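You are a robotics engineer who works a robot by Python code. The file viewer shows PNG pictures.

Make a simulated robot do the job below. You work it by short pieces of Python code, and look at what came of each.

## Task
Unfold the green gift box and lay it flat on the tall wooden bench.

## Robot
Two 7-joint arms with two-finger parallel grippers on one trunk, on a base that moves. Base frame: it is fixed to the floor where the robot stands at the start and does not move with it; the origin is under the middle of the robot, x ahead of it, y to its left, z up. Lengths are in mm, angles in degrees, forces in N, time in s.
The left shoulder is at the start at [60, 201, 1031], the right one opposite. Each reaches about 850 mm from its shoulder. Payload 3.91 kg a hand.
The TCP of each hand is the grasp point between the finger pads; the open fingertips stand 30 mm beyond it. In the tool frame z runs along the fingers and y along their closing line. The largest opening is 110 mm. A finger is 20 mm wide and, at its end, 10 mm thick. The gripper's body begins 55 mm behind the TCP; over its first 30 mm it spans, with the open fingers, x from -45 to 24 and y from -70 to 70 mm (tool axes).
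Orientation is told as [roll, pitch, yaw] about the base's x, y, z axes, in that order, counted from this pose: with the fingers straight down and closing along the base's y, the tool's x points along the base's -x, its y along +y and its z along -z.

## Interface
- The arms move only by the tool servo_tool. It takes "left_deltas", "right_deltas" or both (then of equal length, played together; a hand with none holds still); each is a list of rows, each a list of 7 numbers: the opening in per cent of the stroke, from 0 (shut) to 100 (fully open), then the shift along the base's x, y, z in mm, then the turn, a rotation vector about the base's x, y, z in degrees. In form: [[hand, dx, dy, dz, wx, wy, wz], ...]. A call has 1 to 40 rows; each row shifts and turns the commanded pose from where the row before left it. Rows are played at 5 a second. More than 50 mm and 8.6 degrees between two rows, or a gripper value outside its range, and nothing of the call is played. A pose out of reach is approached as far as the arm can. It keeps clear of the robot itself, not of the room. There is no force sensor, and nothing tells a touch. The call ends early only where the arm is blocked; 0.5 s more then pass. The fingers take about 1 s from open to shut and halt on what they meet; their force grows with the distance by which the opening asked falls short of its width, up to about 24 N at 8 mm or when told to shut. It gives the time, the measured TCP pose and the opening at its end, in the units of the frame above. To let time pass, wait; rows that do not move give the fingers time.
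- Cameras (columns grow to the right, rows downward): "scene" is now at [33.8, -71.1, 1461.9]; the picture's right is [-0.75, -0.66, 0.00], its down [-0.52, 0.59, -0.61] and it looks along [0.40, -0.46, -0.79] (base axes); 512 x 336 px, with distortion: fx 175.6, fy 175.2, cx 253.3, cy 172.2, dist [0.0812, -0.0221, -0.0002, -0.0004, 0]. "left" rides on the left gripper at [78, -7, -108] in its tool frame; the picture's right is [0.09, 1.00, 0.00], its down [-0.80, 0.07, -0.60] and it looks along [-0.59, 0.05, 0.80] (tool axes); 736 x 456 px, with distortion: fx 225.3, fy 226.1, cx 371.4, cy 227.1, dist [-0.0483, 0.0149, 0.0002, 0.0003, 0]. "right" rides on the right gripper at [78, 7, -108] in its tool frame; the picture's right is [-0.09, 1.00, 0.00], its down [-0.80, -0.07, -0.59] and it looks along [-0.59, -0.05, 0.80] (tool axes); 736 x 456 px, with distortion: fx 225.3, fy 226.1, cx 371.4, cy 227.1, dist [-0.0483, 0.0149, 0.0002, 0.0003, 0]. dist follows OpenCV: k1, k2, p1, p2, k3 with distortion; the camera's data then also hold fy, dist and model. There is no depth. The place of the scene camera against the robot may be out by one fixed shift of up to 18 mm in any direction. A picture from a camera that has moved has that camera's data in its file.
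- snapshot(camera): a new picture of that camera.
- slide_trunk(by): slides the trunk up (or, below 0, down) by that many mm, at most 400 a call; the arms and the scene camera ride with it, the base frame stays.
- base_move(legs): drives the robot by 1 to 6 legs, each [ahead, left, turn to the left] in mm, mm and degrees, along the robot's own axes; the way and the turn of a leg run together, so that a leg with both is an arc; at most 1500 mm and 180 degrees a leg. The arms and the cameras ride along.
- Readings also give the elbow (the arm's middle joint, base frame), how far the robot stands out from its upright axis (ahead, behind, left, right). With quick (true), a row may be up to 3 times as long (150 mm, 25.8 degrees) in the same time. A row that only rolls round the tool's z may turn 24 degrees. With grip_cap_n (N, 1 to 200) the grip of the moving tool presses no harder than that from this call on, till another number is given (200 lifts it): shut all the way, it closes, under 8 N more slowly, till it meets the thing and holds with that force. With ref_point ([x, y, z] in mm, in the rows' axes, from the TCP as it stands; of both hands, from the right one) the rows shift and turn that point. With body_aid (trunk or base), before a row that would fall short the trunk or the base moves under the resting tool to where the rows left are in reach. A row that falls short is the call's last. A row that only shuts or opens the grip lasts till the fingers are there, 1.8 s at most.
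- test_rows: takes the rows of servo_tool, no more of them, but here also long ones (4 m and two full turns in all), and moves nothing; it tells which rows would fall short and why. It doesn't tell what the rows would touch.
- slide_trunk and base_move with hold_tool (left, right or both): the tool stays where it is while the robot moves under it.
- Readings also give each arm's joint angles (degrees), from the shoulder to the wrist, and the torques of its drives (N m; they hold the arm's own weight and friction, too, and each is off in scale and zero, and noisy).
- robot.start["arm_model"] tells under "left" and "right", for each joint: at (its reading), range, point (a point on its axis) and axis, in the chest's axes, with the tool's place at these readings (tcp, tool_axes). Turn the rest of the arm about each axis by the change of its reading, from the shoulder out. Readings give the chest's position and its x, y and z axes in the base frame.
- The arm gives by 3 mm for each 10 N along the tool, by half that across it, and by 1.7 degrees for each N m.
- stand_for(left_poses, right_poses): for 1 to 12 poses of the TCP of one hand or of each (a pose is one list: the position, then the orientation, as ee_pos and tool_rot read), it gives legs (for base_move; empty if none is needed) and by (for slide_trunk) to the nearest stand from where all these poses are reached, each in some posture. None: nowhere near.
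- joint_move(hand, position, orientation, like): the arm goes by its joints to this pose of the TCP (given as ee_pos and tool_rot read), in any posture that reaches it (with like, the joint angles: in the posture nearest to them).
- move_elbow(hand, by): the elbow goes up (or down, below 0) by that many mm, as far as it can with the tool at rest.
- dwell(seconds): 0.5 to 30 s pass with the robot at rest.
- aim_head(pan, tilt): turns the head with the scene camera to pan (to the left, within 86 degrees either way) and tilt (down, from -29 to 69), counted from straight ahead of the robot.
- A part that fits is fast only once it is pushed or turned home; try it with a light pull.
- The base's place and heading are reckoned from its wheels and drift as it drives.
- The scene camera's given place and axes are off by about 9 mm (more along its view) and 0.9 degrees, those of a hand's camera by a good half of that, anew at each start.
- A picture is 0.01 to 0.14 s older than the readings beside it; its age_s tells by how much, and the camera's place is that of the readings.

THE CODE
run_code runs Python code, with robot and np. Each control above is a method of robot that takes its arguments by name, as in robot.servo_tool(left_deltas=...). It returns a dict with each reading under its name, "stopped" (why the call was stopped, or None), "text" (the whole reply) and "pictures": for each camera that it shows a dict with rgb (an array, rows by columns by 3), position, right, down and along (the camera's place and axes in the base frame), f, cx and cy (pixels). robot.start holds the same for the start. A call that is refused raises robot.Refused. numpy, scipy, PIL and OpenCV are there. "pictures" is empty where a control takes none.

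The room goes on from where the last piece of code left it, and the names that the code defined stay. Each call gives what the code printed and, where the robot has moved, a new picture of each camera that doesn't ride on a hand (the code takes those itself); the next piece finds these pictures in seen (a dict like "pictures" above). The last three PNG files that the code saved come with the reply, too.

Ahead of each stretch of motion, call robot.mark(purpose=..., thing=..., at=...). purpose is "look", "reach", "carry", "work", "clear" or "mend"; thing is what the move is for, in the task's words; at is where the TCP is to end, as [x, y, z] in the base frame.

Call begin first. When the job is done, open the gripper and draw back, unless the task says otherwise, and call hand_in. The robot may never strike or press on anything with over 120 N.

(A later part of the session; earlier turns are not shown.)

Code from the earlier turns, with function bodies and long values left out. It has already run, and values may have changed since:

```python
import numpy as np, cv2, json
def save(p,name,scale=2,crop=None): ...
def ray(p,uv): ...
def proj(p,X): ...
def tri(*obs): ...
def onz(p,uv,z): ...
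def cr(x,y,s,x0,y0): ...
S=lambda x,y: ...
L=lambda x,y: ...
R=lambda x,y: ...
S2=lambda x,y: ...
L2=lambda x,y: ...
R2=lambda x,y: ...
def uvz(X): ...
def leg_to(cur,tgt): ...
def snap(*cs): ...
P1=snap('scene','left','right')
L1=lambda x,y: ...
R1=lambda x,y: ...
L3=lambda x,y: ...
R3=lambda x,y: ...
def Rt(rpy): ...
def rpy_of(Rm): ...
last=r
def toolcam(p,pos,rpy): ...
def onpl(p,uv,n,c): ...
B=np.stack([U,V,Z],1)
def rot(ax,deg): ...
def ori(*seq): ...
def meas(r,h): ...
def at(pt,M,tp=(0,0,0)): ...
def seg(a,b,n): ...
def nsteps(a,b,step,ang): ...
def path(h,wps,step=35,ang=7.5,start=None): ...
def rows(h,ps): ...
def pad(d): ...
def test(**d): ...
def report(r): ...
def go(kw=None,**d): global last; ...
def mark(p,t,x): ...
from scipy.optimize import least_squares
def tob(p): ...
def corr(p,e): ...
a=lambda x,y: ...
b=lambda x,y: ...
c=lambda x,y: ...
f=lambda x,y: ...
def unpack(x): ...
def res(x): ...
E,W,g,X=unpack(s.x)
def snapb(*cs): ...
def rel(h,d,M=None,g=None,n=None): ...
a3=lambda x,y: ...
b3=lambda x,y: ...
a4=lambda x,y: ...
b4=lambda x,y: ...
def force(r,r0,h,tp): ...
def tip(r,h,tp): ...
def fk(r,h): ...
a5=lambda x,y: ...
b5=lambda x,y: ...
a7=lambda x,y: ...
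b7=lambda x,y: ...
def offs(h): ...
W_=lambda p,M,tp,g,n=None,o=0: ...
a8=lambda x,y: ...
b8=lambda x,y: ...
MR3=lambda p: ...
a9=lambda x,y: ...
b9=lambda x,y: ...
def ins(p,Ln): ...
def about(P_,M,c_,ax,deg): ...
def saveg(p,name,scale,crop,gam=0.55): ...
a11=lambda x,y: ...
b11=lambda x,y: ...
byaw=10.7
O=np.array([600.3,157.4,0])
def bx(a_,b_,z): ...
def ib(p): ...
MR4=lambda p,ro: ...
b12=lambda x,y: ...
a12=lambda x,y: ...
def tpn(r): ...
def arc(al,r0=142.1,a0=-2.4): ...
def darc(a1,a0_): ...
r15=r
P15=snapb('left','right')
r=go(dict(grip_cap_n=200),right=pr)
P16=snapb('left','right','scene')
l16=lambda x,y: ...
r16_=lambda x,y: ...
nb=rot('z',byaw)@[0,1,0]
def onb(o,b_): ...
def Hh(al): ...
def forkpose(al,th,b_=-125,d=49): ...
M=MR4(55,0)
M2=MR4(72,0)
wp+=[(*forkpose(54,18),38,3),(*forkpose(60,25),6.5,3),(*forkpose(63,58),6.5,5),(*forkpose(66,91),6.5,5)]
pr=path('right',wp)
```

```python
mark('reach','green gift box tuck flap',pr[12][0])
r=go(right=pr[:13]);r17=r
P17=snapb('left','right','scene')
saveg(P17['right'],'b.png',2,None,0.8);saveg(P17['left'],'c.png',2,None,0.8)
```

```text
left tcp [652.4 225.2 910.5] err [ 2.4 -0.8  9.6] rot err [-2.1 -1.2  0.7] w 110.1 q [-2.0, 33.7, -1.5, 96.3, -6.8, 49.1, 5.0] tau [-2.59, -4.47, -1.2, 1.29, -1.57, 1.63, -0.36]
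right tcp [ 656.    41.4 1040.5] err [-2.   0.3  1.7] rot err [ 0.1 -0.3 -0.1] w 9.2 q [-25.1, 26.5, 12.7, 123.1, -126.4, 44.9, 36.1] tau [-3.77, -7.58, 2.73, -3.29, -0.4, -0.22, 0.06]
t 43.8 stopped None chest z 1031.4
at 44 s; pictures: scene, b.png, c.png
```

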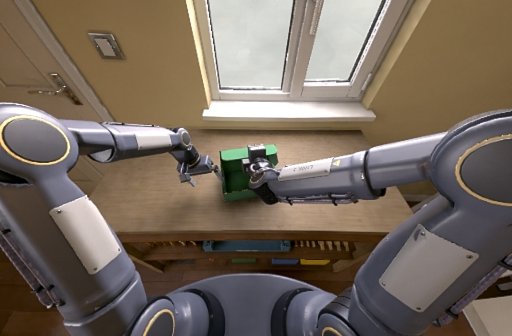

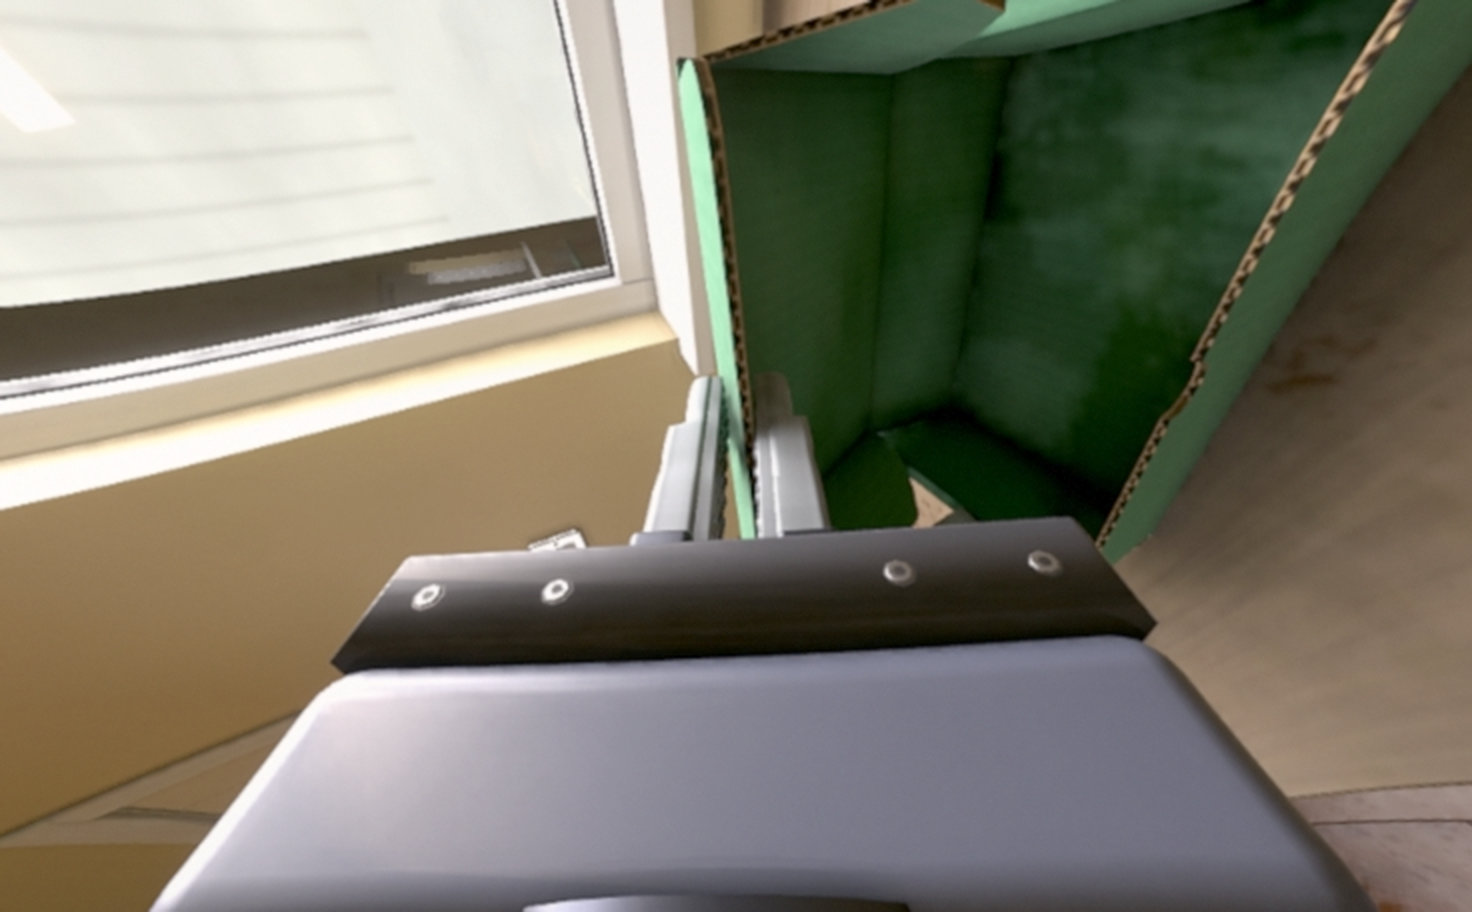

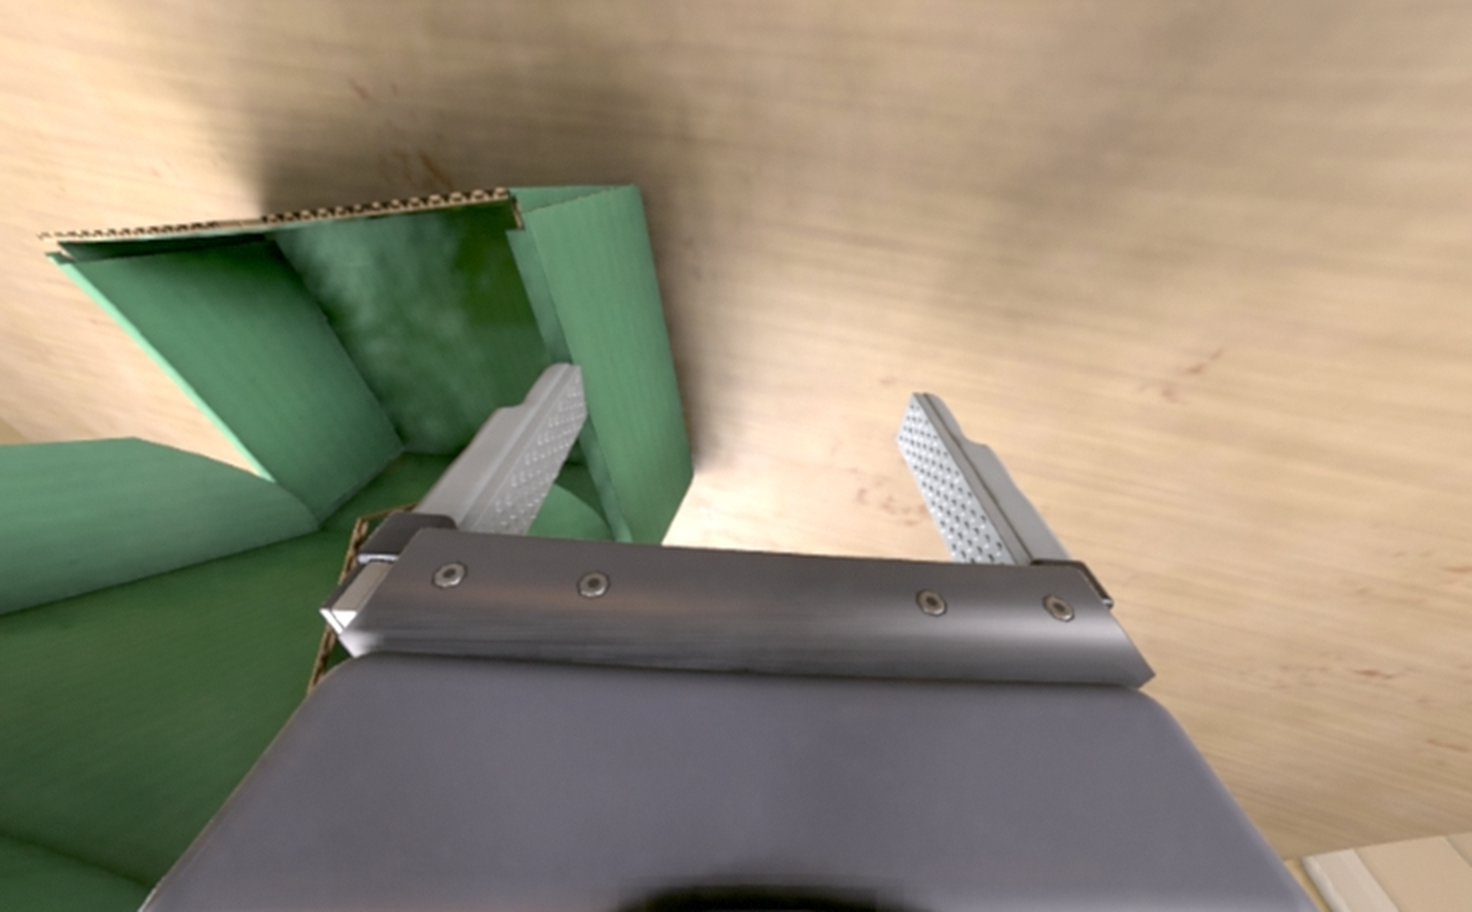

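```python
pr=path('right',[(*forkpose(62,48),5.5,3),(*forkpose(64,71),5.5,3),(*forkpose(66,94),5.5,3)]);test(right=pr)
mark('work','green gift box tuck flap',pr[-1][0])
r=go(right=pr);r18=r
P18=snapb('left','right','scene')
saveg(P18['right'],'b.png',2,None,0.8);saveg(P18['left'],'c.png',2,None,0.8);saveg(P18['scene'],'a.png',8,(170,90,330,220),0.8)
```

```text
every row is in reach
left tcp [652.1 225.9 910.4] err [ 2.1 -0.1  9.5] rot err [-2.2 -1.2  0.5] w 110.1 q [-2.0, 33.5, -1.4, 96.5, -6.7, 49.0, 4.9] tau [-2.03, -4.68, -2.11, 1.03, -1.85, 1.5, -0.25]
right tcp [ 715.6   53.3 1073.3] err [-2.3  0.9 -0.4] rot err [ 0.2 -0.1 -0. ] w 7.3 q [-20.2, 53.3, 22.1, 46.2, -32.0, 98.1, -63.7] tau [-5.34, -16.65, 3.29, -3.45, 0.06, 0.15, 0.09]
t 47.1 stopped None chest z 1030.2
at 47 s; pictures: scene, b.png, c.png, a.png
```

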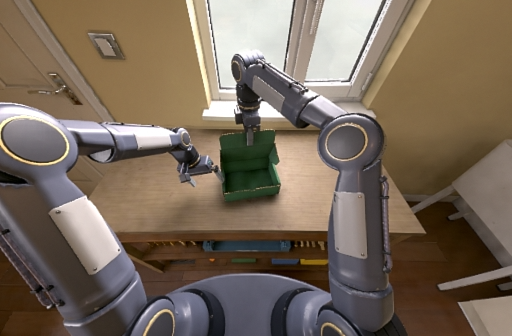

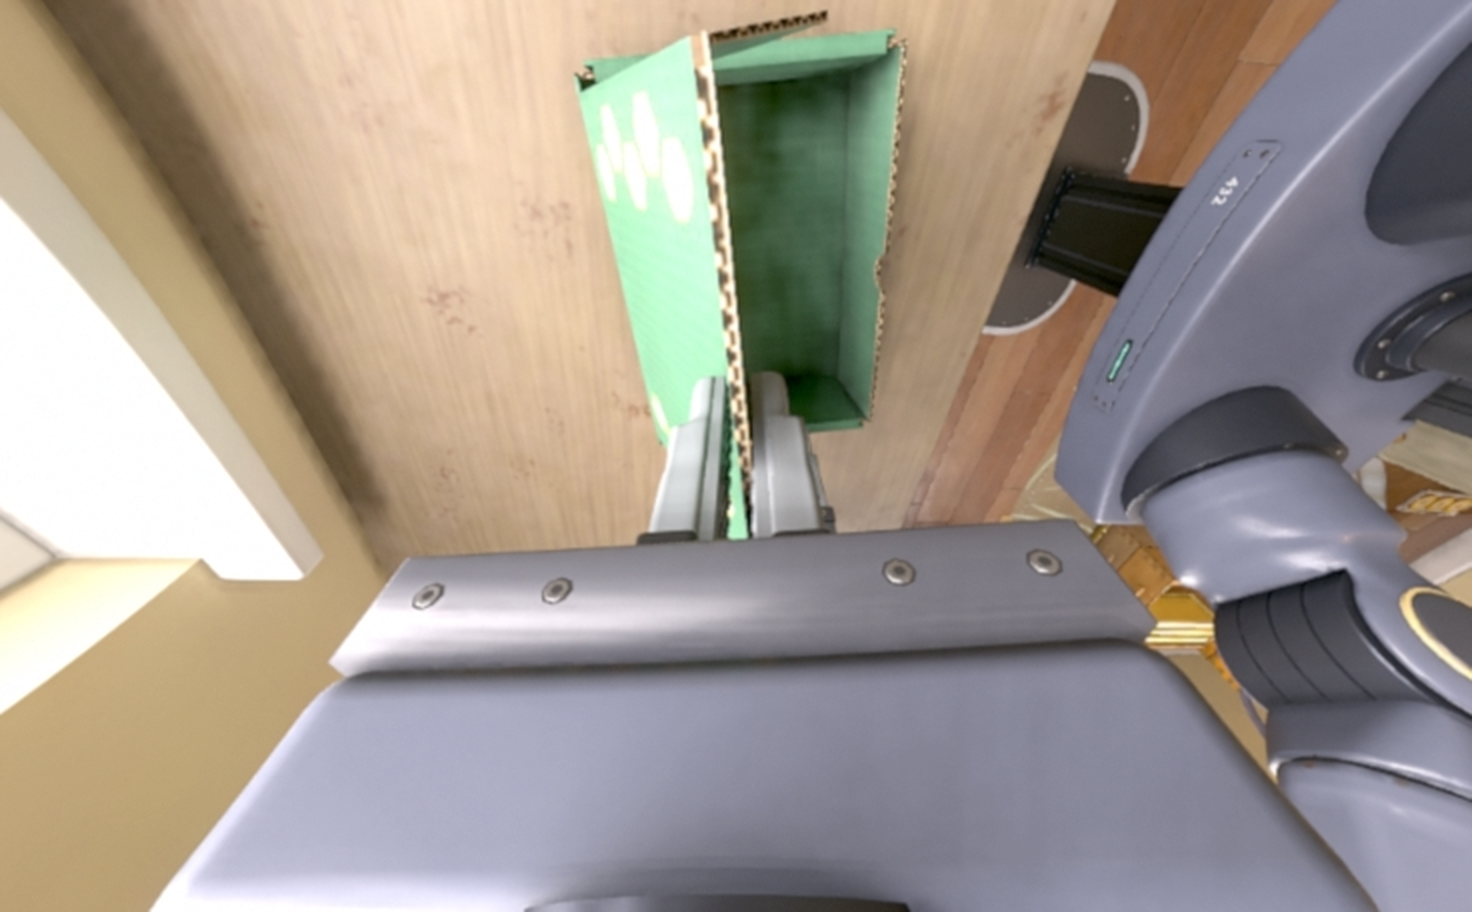

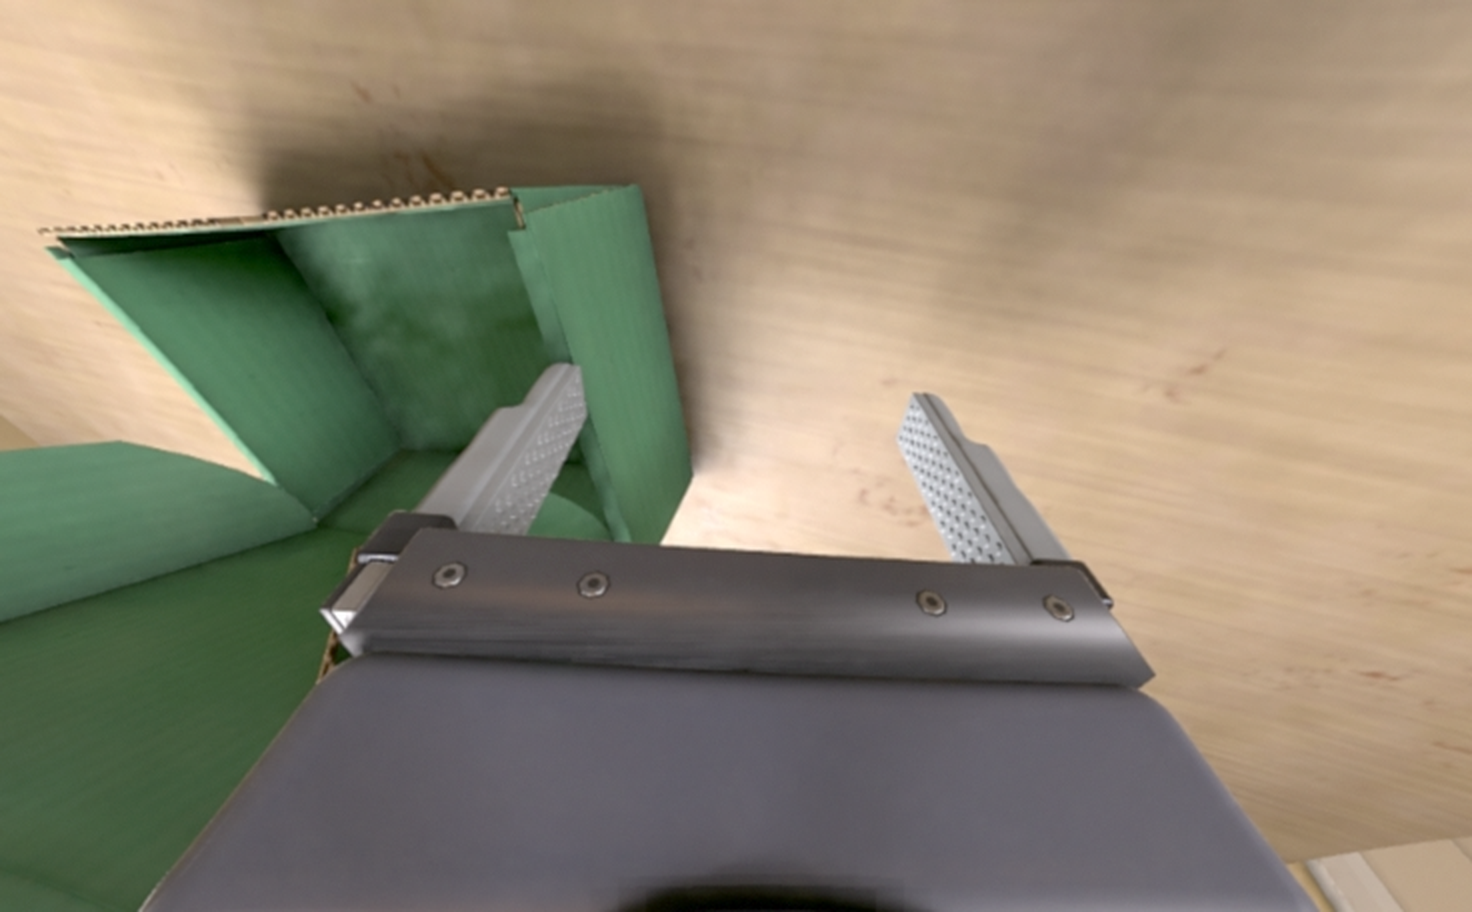

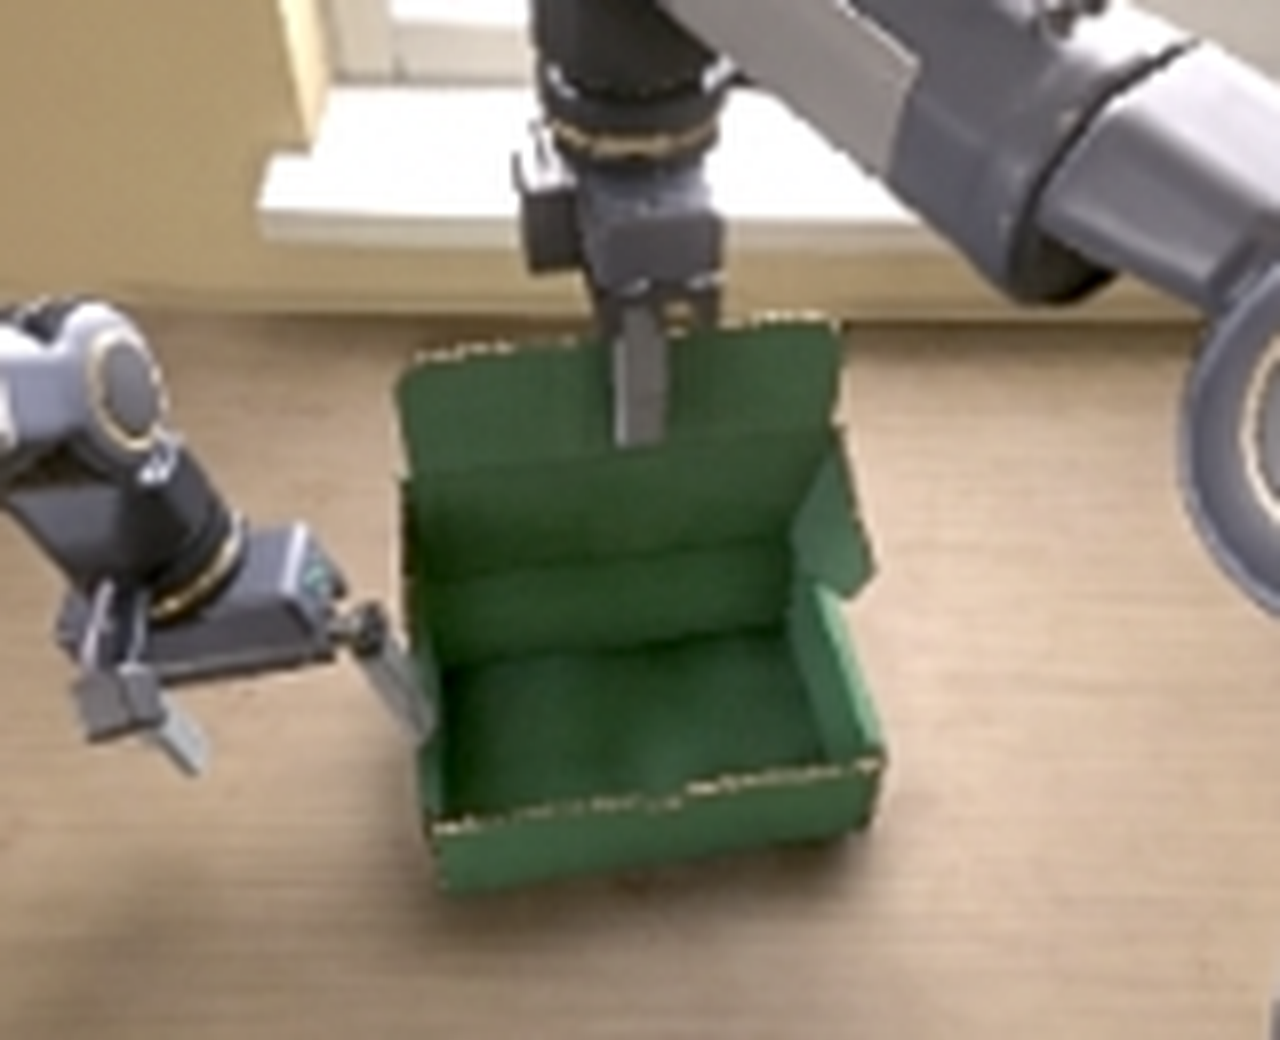

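```python
def lidpt(al,s,n=0):
    t=np.radians(al);h=np.array([150,896])+s*np.array([-np.cos(t),np.sin(t)])+n*np.array([-np.sin(t),-np.cos(t)]);return h
wp=[]
for al,p,g,s,n_,k in((66,8,45,148,5,2),(70,22,75,140,2,2),(85,34,90,138,2,2),(102,40,90,138,2,2),(120,45,90,138,2,3),(96,45,90,138,10,2)):
    M=MR4(p,0);h=lidpt(al,s,n_);wp.append((at(bx(h[0],-120,h[1]),M,(0,g*.55,30)),M,g,k))
pr=path('right',wp);test(right=pr)
mark('work','green gift box lid',pr[-3][0])
r=go(right=pr);r19=r
P19=snapb('left','right','scene')
saveg(P19['right'],'b.png',2,None,0.8);saveg(P19['left'],'c.png',2,None,0.8);saveg(P19['scene'],'a.png',8,(170,90,330,220),0.8)
```

```text
every row is in reach
left tcp [651.9 226.6 909.5] err [1.9 0.6 8.6] rot err [-2.1 -1.1  0.5] w 110.1 q [-2.0, 33.5, -1.4, 96.4, -6.7, 49.2, 4.8] tau [-2.5, -4.65, -1.55, 0.89, -1.7, 1.21, -0.24]
right tcp [ 789.6   73.5 1092.2] err [1.6 2.7 1.7] rot err [-0.   0.1 -0.1] w 98.9 q [-22.9, 39.3, 13.0, 77.0, -59.0, 42.5, -39.9] tau [-5.2, -15.05, 3.52, -5.48, -0.47, -0.35, -0.01]
t 50.8 stopped None chest z 1030.2
at 51 s; pictures: scene, b.png, c.png, a.png
```

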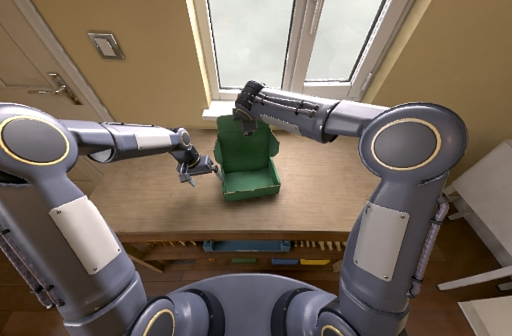

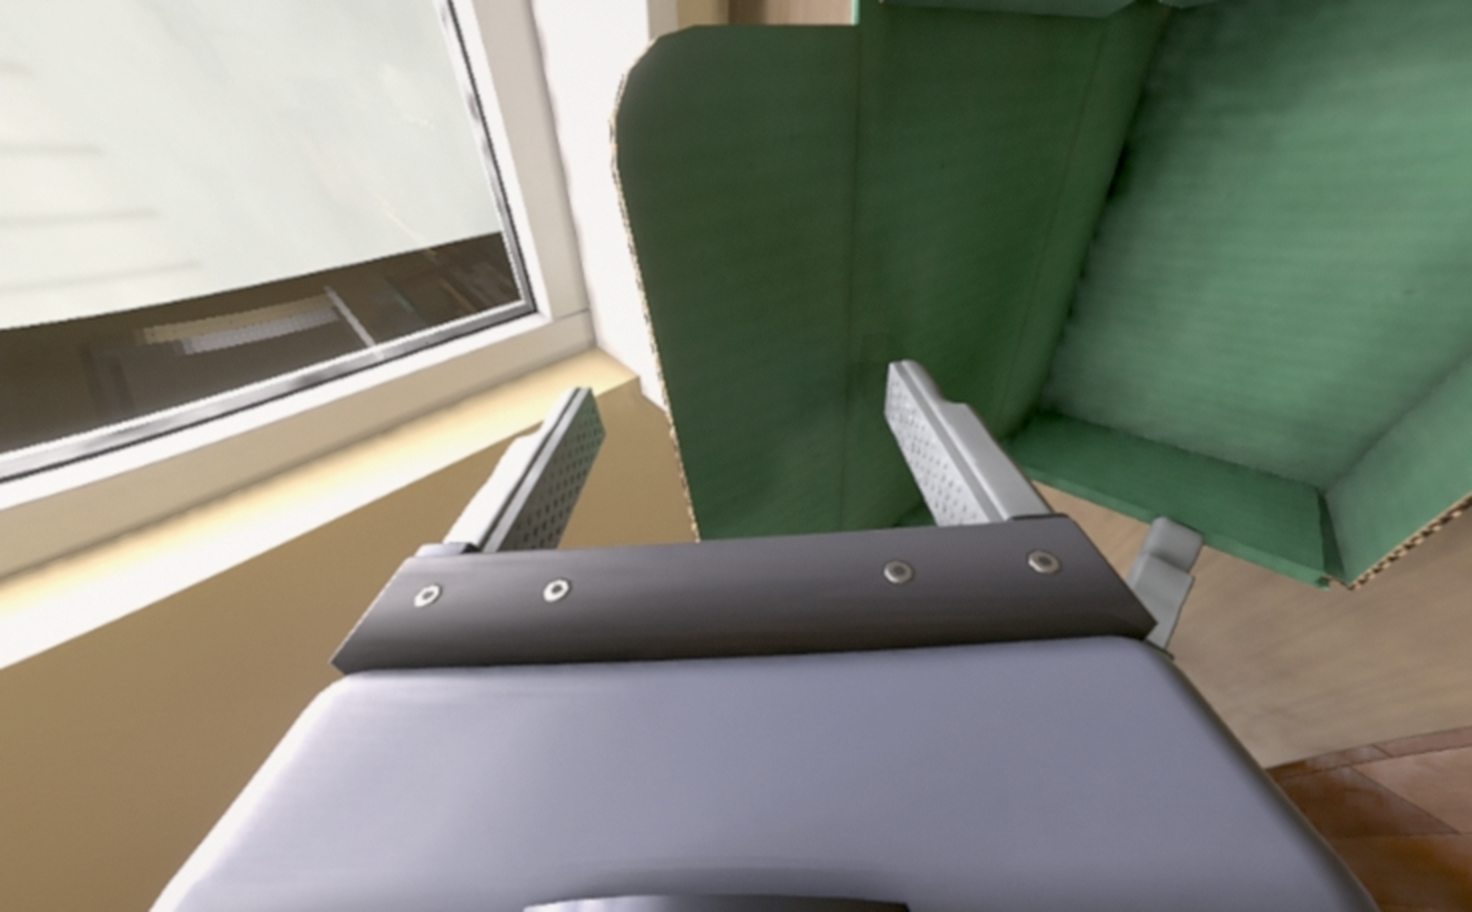

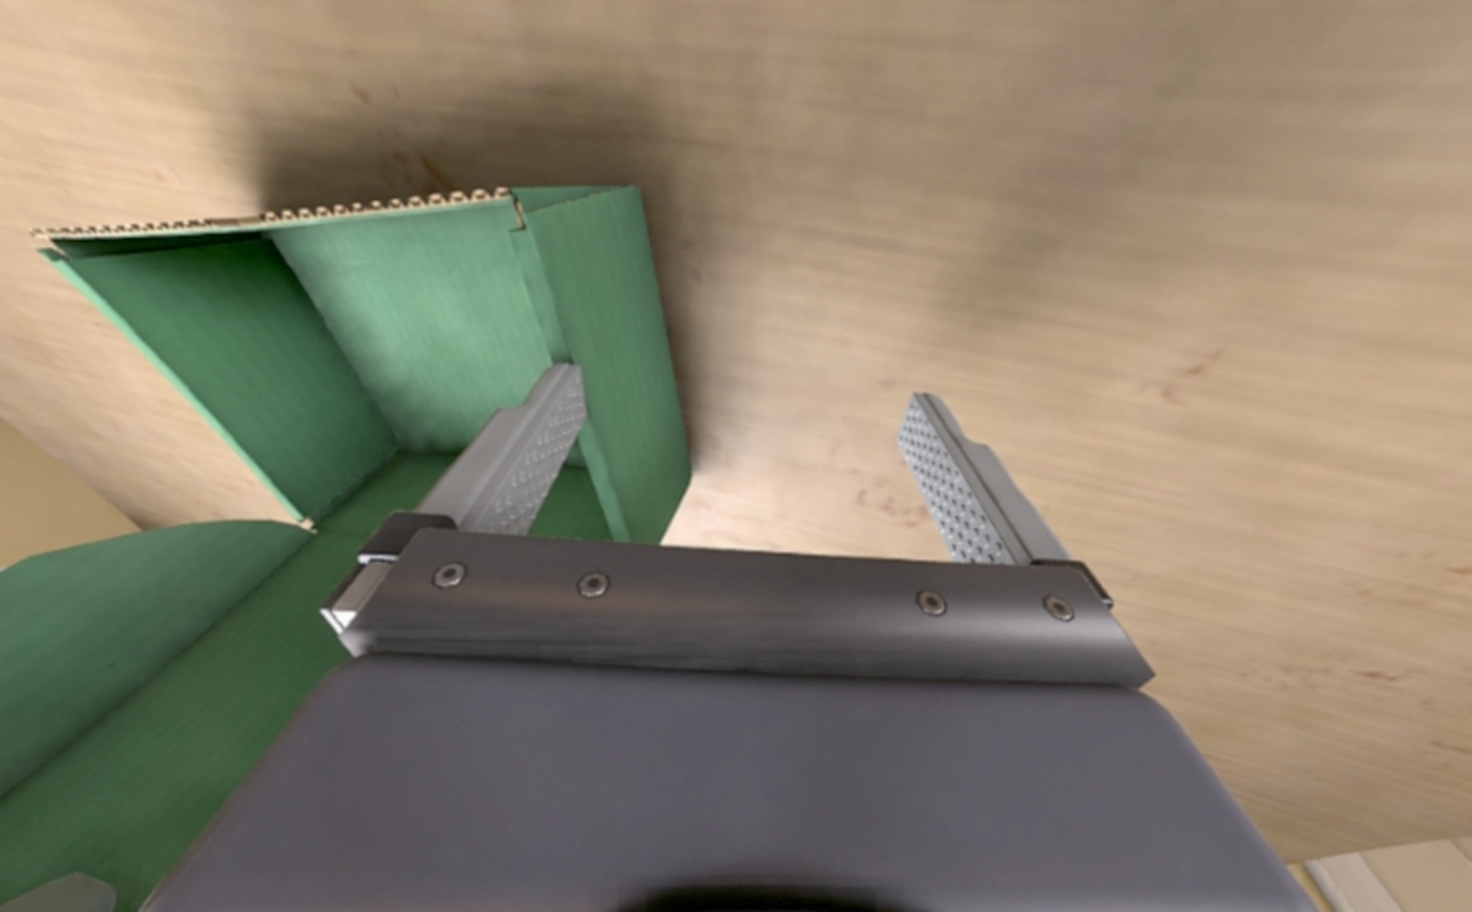

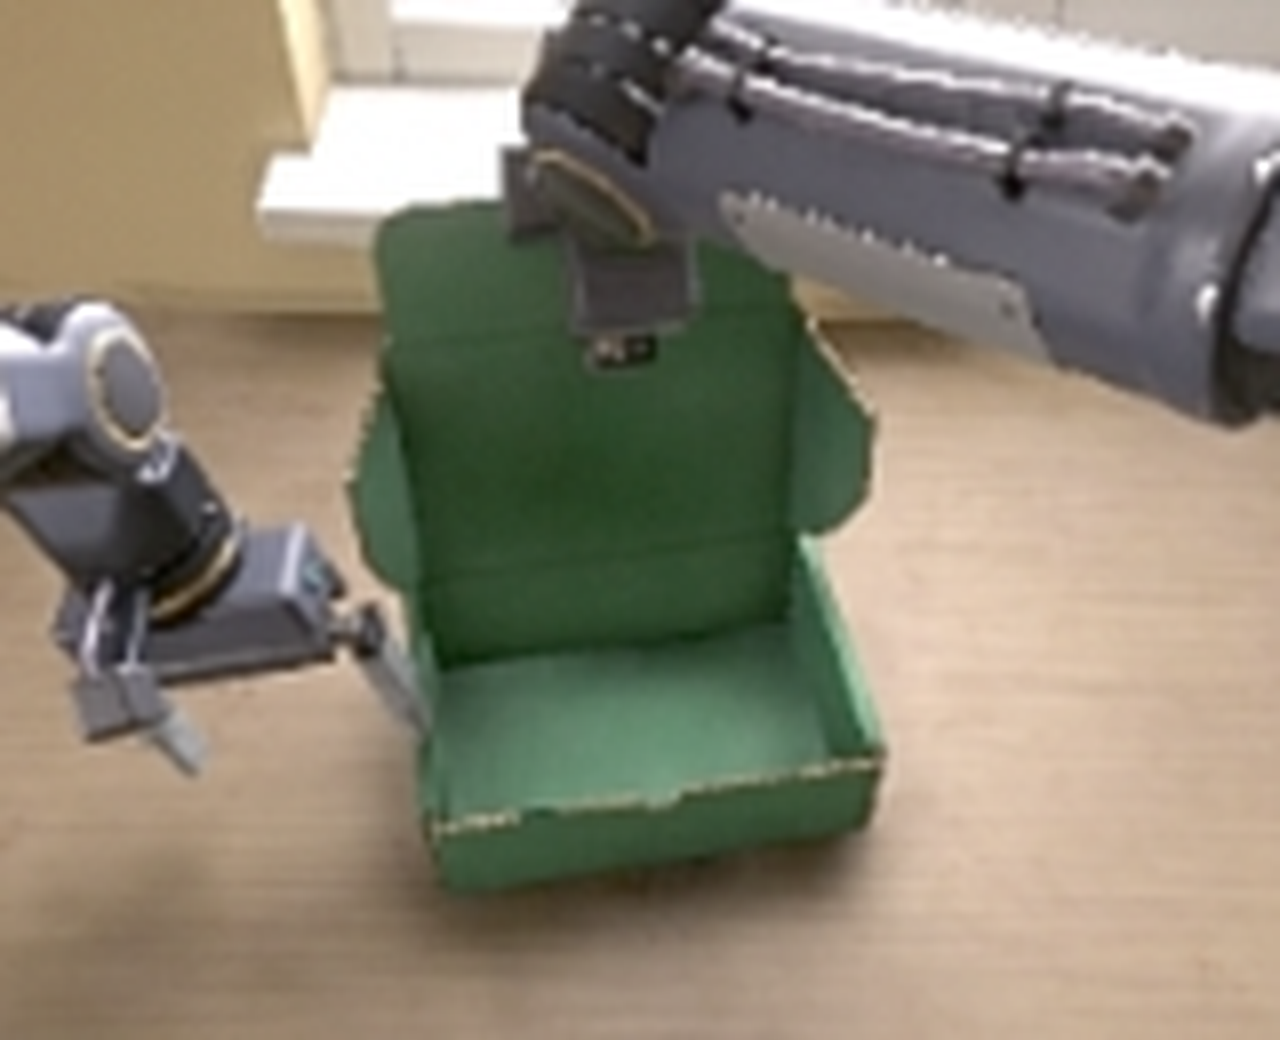

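```python
sv=tob(P1['scene']);c10=lambda x,y:cr(x,y,10,200,150)
pL1=B.T@np.array([609.9,-78.8,1106.6]);ML1=B.T@Rt([0,.1,-19]);pR1=B.T@np.array([414.6,-379.8,1077.2]);MR1=B.T@Rt([.1,.1,-19])
BRt=X['FRt']+X['BLt']-X['FLt']
so=[(sv,X['FLt'],c10(190,432)),(sv,X['FRt'],c10(793,437)),(sv,X['BLt'],c10(228,142)),(sv,BRt,c10(762,142)),(sv,X['hexL1'],c10(311,378)),(sv,X['hexR1'],c10(670,379)),(sv,X['hexL5'],c10(330,187)),
(sv,X['FLb'],c10(215,540)),(sv,X['FRb'],c10(772,540)),(sv,pL1+ML1@[0,-60,30],c10(437,121)),(sv,pL1+ML1@[0,60,30],c10(28,115)),(sv,pR1+MR1@[0,60,30],f(647,381)),(sv,pR1+MR1@[0,-60,30],f(738,382)),
(sv,np.array([484,-585,820.7]),f(851,466))]
pq,Mq=meas(r18,'right');so.append((P18['scene'],pq+Mq@[0,11,29],cr(640,447,8,170,90)))
pq,Mq=meas(r15,'right');so.append((tob(P1['scene']),pq+Mq@[0,57,29],cr(458,553,8,170,100)))
def rs(e): return np.r_[np.concatenate([(proj(corr(p,e),x)[0]-uv)/.5 for p,x,uv in so]),e/[10,10,12,.9,.9,.9]]
s=least_squares(rs,np.zeros(6),loss='soft_l1');print(s.x,s.fun[:-6].reshape(-1,2).T*.5);ES=s.x
P19['scene']=corr(P19['scene'],ES);E['S']=ES
s19=lambda x,y:(P19['scene'],cr(x,y,8,170,90));r19_=lambda x,y:(P19['right'],cr(x,y,2,0,0));l19=lambda x,y:(P19['left'],cr(x,y,2,0,0))
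print('FRt',ib(onz(*s19(886,752),895.3)),ib(tri(s19(886,752),l19(40,250))[0]),'FLt',ib(tri(s19(425,822),r19_(1325,589),l19(530,211))[0]))
print('tuck R side',[onb(r19_(*q),-214) for q in((855,27),(700,25),(1100,15))])
print('tuck L',[onb(s19(*q),-17) for q in((385,350),(378,240))],'lid',[onb(s19(*q),-12) for q in((420,585),(385,358))])
print('dustR corner',ib(tri(s19(872,418),l19(35,553))[0]),'dustL',ib(onz(*s19(350,480),1015)))
```

```text
[  3.9  -22.83   5.83  -2.36   1.04  -0.03] [[-0.26  0.08 -0.01 -0.12  0.12  0.14 -0.08  0.1  -0.03 -0.04  0.49  0.19 -1.75  0.25  0.23 -0.48]
 [ 1.4   0.74  0.2   0.27  0.12  0.06 -0.07 -0.26 -0.74 -0.94 -0.41  0.28 -0.04 -0.09 -0.4   0.27]]
FRt [  -1.8 -231.5  895.3] [  -2.1 -231.   898.2] FLt [ -2.   -2.8 897.2]
tuck R side [array([ 181.9, -214. , 1023. ]), array([ 191.2, -214. , 1071.3]), array([ 143.4, -214. ,  942.4])]
tuck L [array([ 182.8,  -17. , 1027.7]), array([341.7, -17. , 975.8])] lid [array([175.3, -12. , 864.8]), array([266.7, -12. , 953.3])]
dustR corner [ 121.2 -253.3  977.3] dustL [ 111.4    5.7 1015. ]
at 51 s; pictures: none, as the robot has not moved
```

```python
def cyl(o,c_,ax,rad):
    p,d=ray(*o);ax=np.array(ax,float);ax/=np.linalg.norm(ax);Pm=np.eye(3)-np.outer(ax,ax);q=Pm@(p-c_);e=Pm@d
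    A=e@e;Bq=2*q@e;C=q@q-rad*rad;D=max(Bq*Bq-4*A*C,0);return [p+d*t for t in((-Bq-D**.5)/2/A,(-Bq+D**.5)/2/A)]
hc=bx(151,0,895)
for o in (r19_(858,27),r19_(850,300),r19_(843,520),s19(590,322),s19(390,350)):
    print([ib(x) for x in cyl(o,hc,nb,142)])
print('hinge',[ib(onz(*o,895)) for o in(r19_(1100,30),r19_(1010,400),s19(430,582),s19(780,535))])
print('floor back',[ib(onz(*o,826)) for o in(r19_(1165,15),r19_(1040,405),s19(445,668),s19(785,620),l19(400,450))])
print('tuck edge',[ib(x) for x in cyl(r19_(617,170),bx(178,0,1034),nb,64)],[ib(x) for x in cyl(s19(450,203),bx(178,0,1034),nb,64)])
saveg(P19['right'],'a.png',5,(480,0,736,310),0.6)
```

```text
[array([ 172.8, -212.1, 1035.3]), array([ 288.8, -237.4,  860.5])]
[array([ 171.7, -143.8, 1035.5]), array([288.1, -74.8, 857.9])]
[array([ 169.4,  -44.2, 1035.8]), array([286.6, 170.2, 852.7])]
[array([ 179.1, -115.7, 1034.2]), array([ 281.7, -129.2,  950.6])]
[array([ 173.2,  -19.7, 1035.2]), array([284.3, -14.7, 943.9])]
hinge [array([ 153.8, -214. ,  895. ]), array([148.3, -49.1, 895. ]), array([149.9, -19.1, 895. ]), array([ 150.1, -214.2,  895. ])]
floor back [array([ 146.5, -219.9,  826. ]), array([143.7, -14.7, 826. ]), array([143.6, -18.8, 826. ]), array([ 143.5, -221.2,  826. ]), array([ 145.2, -228.8,  826. ])]
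tuck edge [array([ 207.1, -187.8, 1091. ]), array([ 215. , -187.5, 1086.2])] [array([ 194.4,  -56.9, 1095.9]), array([ 229.6,  -57.7, 1071.8])]
at 51 s; pictures: a.png
```

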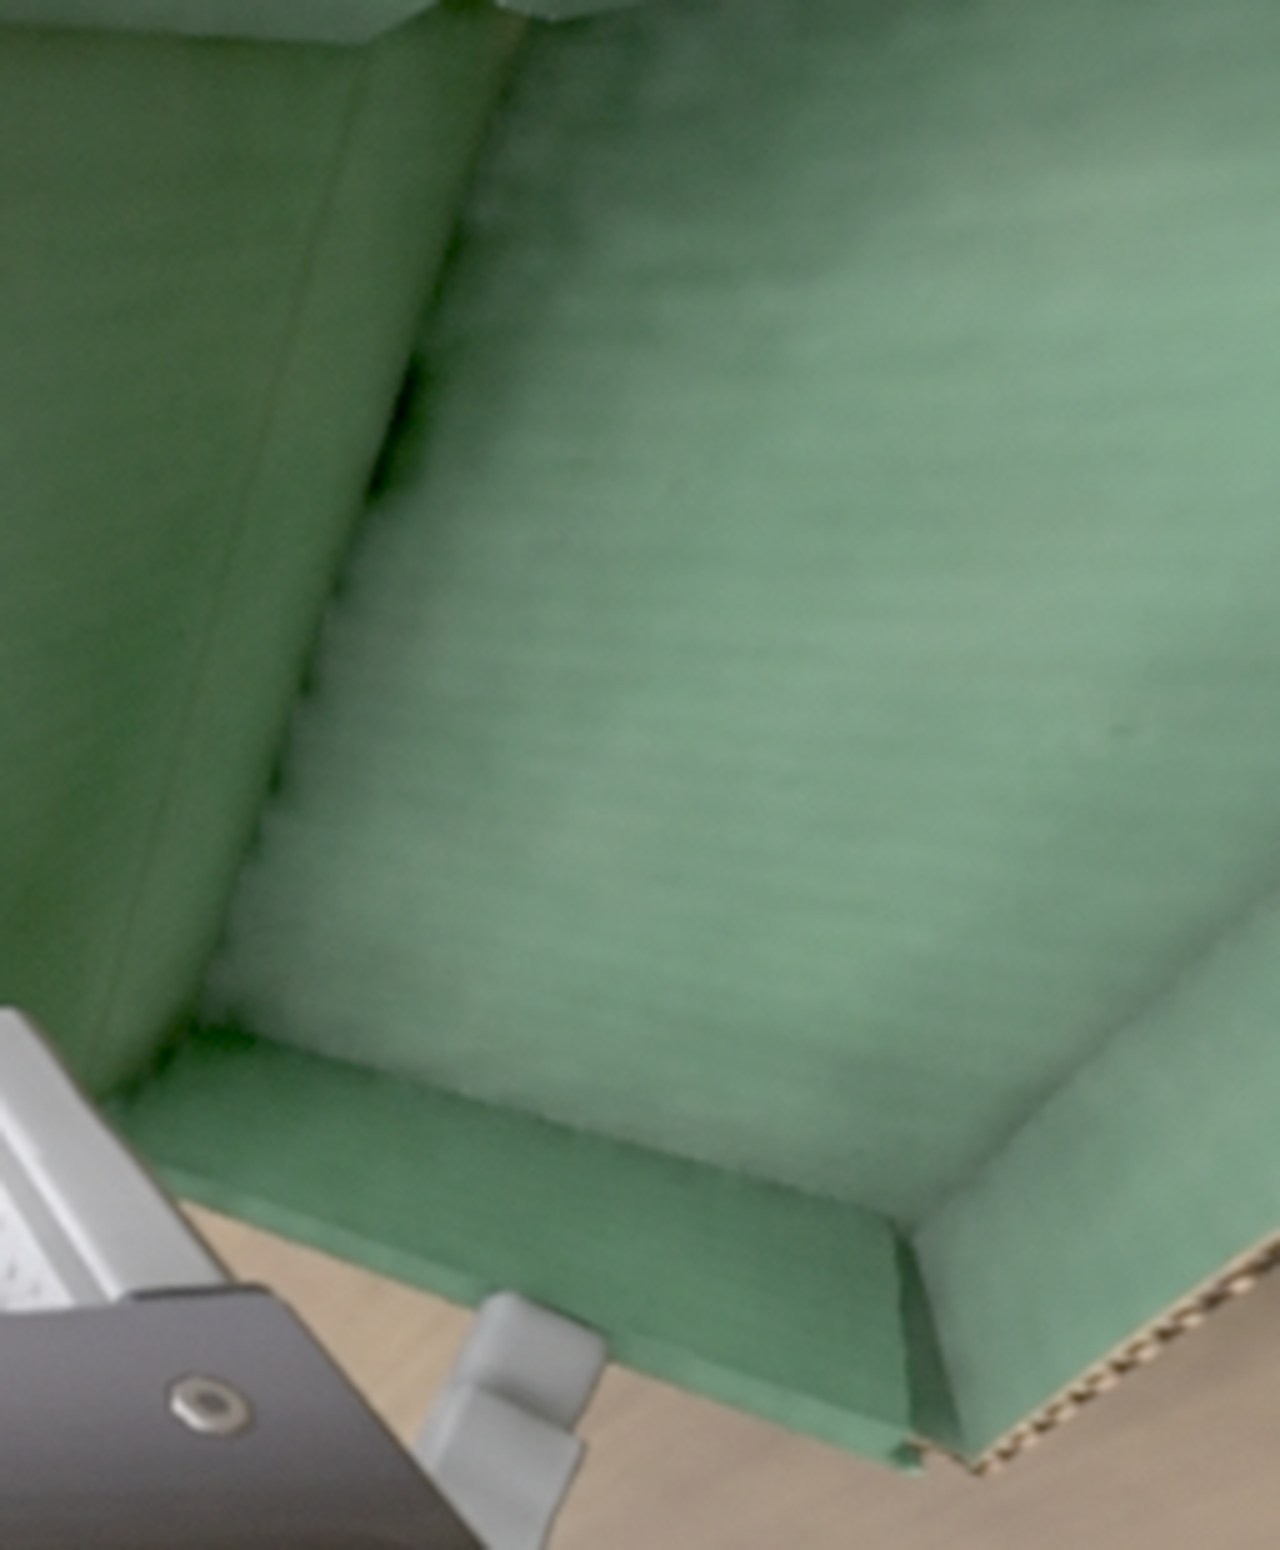

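```python
saveg(P19['left'],'a.png',7,(235,85,355,280),0.6)
for q in((530,211),(508,232),(571,360),(552,360),(632,540),(617,540)):print(q,ib(onz(*l19(*q),895.3)))
for q in((1325,589),(1318,578),(1100,500),(1040,480)):print(q,ib(onz(*r19_(*q),895.3)))
print(ib(tip(last,'left',(0,-55.9,29.8))))
```

```text
(530, 211) [ -1.3  -3.5 895.3]
(508, 232) [  3.5 -13.  895.3]
(571, 360) [ 42.6  -5.4 895.3]
(552, 360) [ 42.8 -12.9 895.3]
(632, 540) [125.5  -4.1 895.3]
(617, 540) [126.8 -11.8 895.3]
(1325, 589) [ -3.2  -0.7 895.3]
(1318, 578) [  0.9  -5.3 895.3]
(1100, 500) [ 87.   -4.3 895.3]
(1040, 480) [118.9  -2.7 895.3]
[ 53.   -2.1 894.2]
at 51 s; pictures: a.png
```

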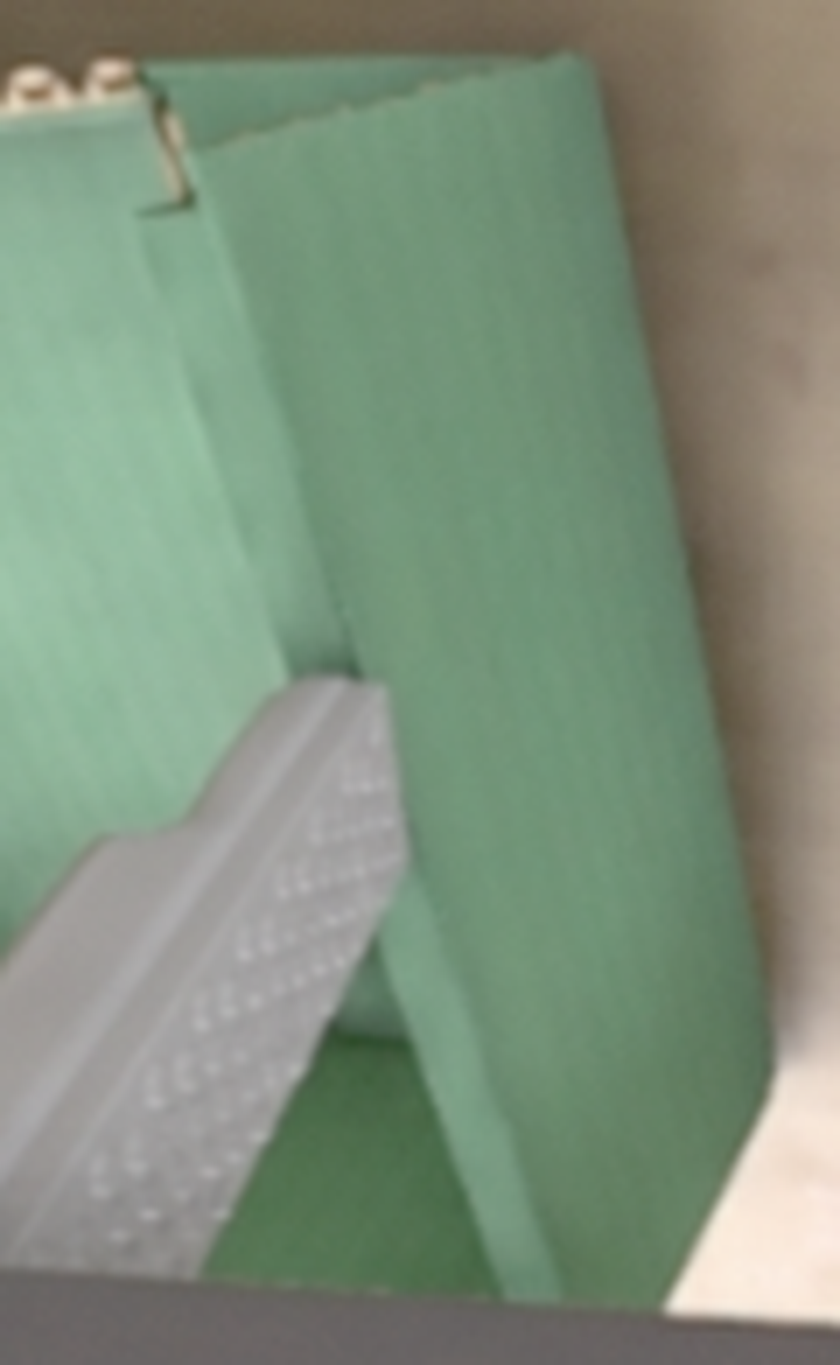

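```python
Ml=ori(('z',byaw+0.2));Mh=ori(('z',6),('u',-6))
pl=path('left',[rel('left',(0,0,20),n=1,g=90),(at(bx(44,4,909),Mh,(0,0,30)),Mh,45,2),(at(bx(42,-7.3,903),Ml,(0,0,30)),Ml,32,1),(at(bx(42,-7.3,884),Ml,(0,0,30)),Ml,28,2)])
pl+=[[pl[-1][0],Ml,0.]]
Mr=ori(('z',35),('v',-10))
pr=path('right',[rel('right',rot('z',byaw)@[-45,0,40],n=2,g=70),(np.array([660,-65,1095.]),Mr,30,5)])
pr=path('right',[rel('right',rot('z',byaw)@[-45,0,40],n=2,g=70),(np.array([690,-40,1105.]),ori(('z',55),('v',-20)),30,5)])
for q in pl:
    w=q[2]*.55;print([ib(q[0]+q[1]@[0,sy*w,30]) for sy in(1,-1)],round(q[2]))
print([max(np.linalg.norm(x[4:]) for x in rows('right',pr))])
test(left=pl,right=pr)
```

```text
[array([ 69.4,  99.7, 881.3]), array([ 51.4,   4.5, 901.9])] 90
[array([ 57.1,  64.4, 894.4]), array([ 47.4,  -8.3, 906. ])] 68
[array([ 46. ,  28.5, 906.4]), array([ 42. , -20.5, 911.6])] 45
[array([ 41.9,  10.3, 903. ]), array([ 42.1, -24.9, 903. ])] 32
[array([ 41.9,   9.2, 893.5]), array([ 42.1, -23.8, 893.5])] 30
[array([ 41.9,   8.1, 884. ]), array([ 42.1, -22.7, 884. ])] 28
[array([ 42. ,  -7.3, 884. ]), array([ 42. ,  -7.3, 884. ])] 0
[np.float64(10.156160033022324)]
every row is in reach
at 51 s; pictures: scene
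```

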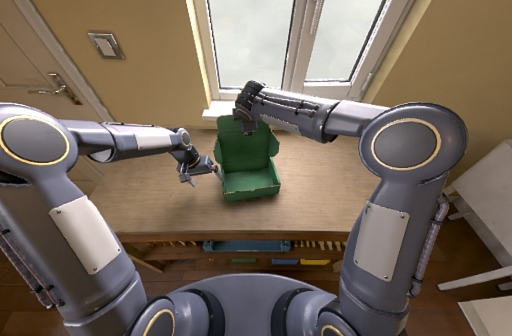

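```python
pr=path('right',[rel('right',rot('z',byaw)@[-45,0,40],n=2,g=70),(np.array([680,-40,1105.]),ori(('z',55),('v',-20)),30,6)])
pl=pl[:1]+path('left',[(at(bx(44,4,909),Mh,(0,0,30)),Mh,45,3)],start=pl[0])+pl[3:]
mark('reach','green gift box left wall',pl[-1][0])
r=go(left=pl,right=pr);r20=r
P20=snapb('left','right','scene')
saveg(P20['right'],'b.png',2,None,0.8);saveg(P20['left'],'c.png',2,None,0.8)
```

```text
left tcp [641.6 158.  915.2] err [-1.4 -0.   1.2] rot err [0.1 0.3 0.1] w 8.9 q [-23.2, 38.6, -9.8, 95.0, -16.6, 53.6, 36.5] tau [-5.16, -12.34, 0.73, -5.13, -0.23, -0.03, -0.07]
right tcp [ 679.4  -40.1 1105.7] err [-0.6 -0.1  0.7] rot err [ 0.   0.2 -0. ] w 33.5 q [-19.0, 23.6, 10.8, 84.7, -33.9, 66.8, -17.4] tau [-3.79, -11.3, 2.58, -5.18, -0.35, -0.34, -0.01]
t 52.9 stopped None chest z 1030.1
at 53 s; pictures: scene, b.png, c.png
```

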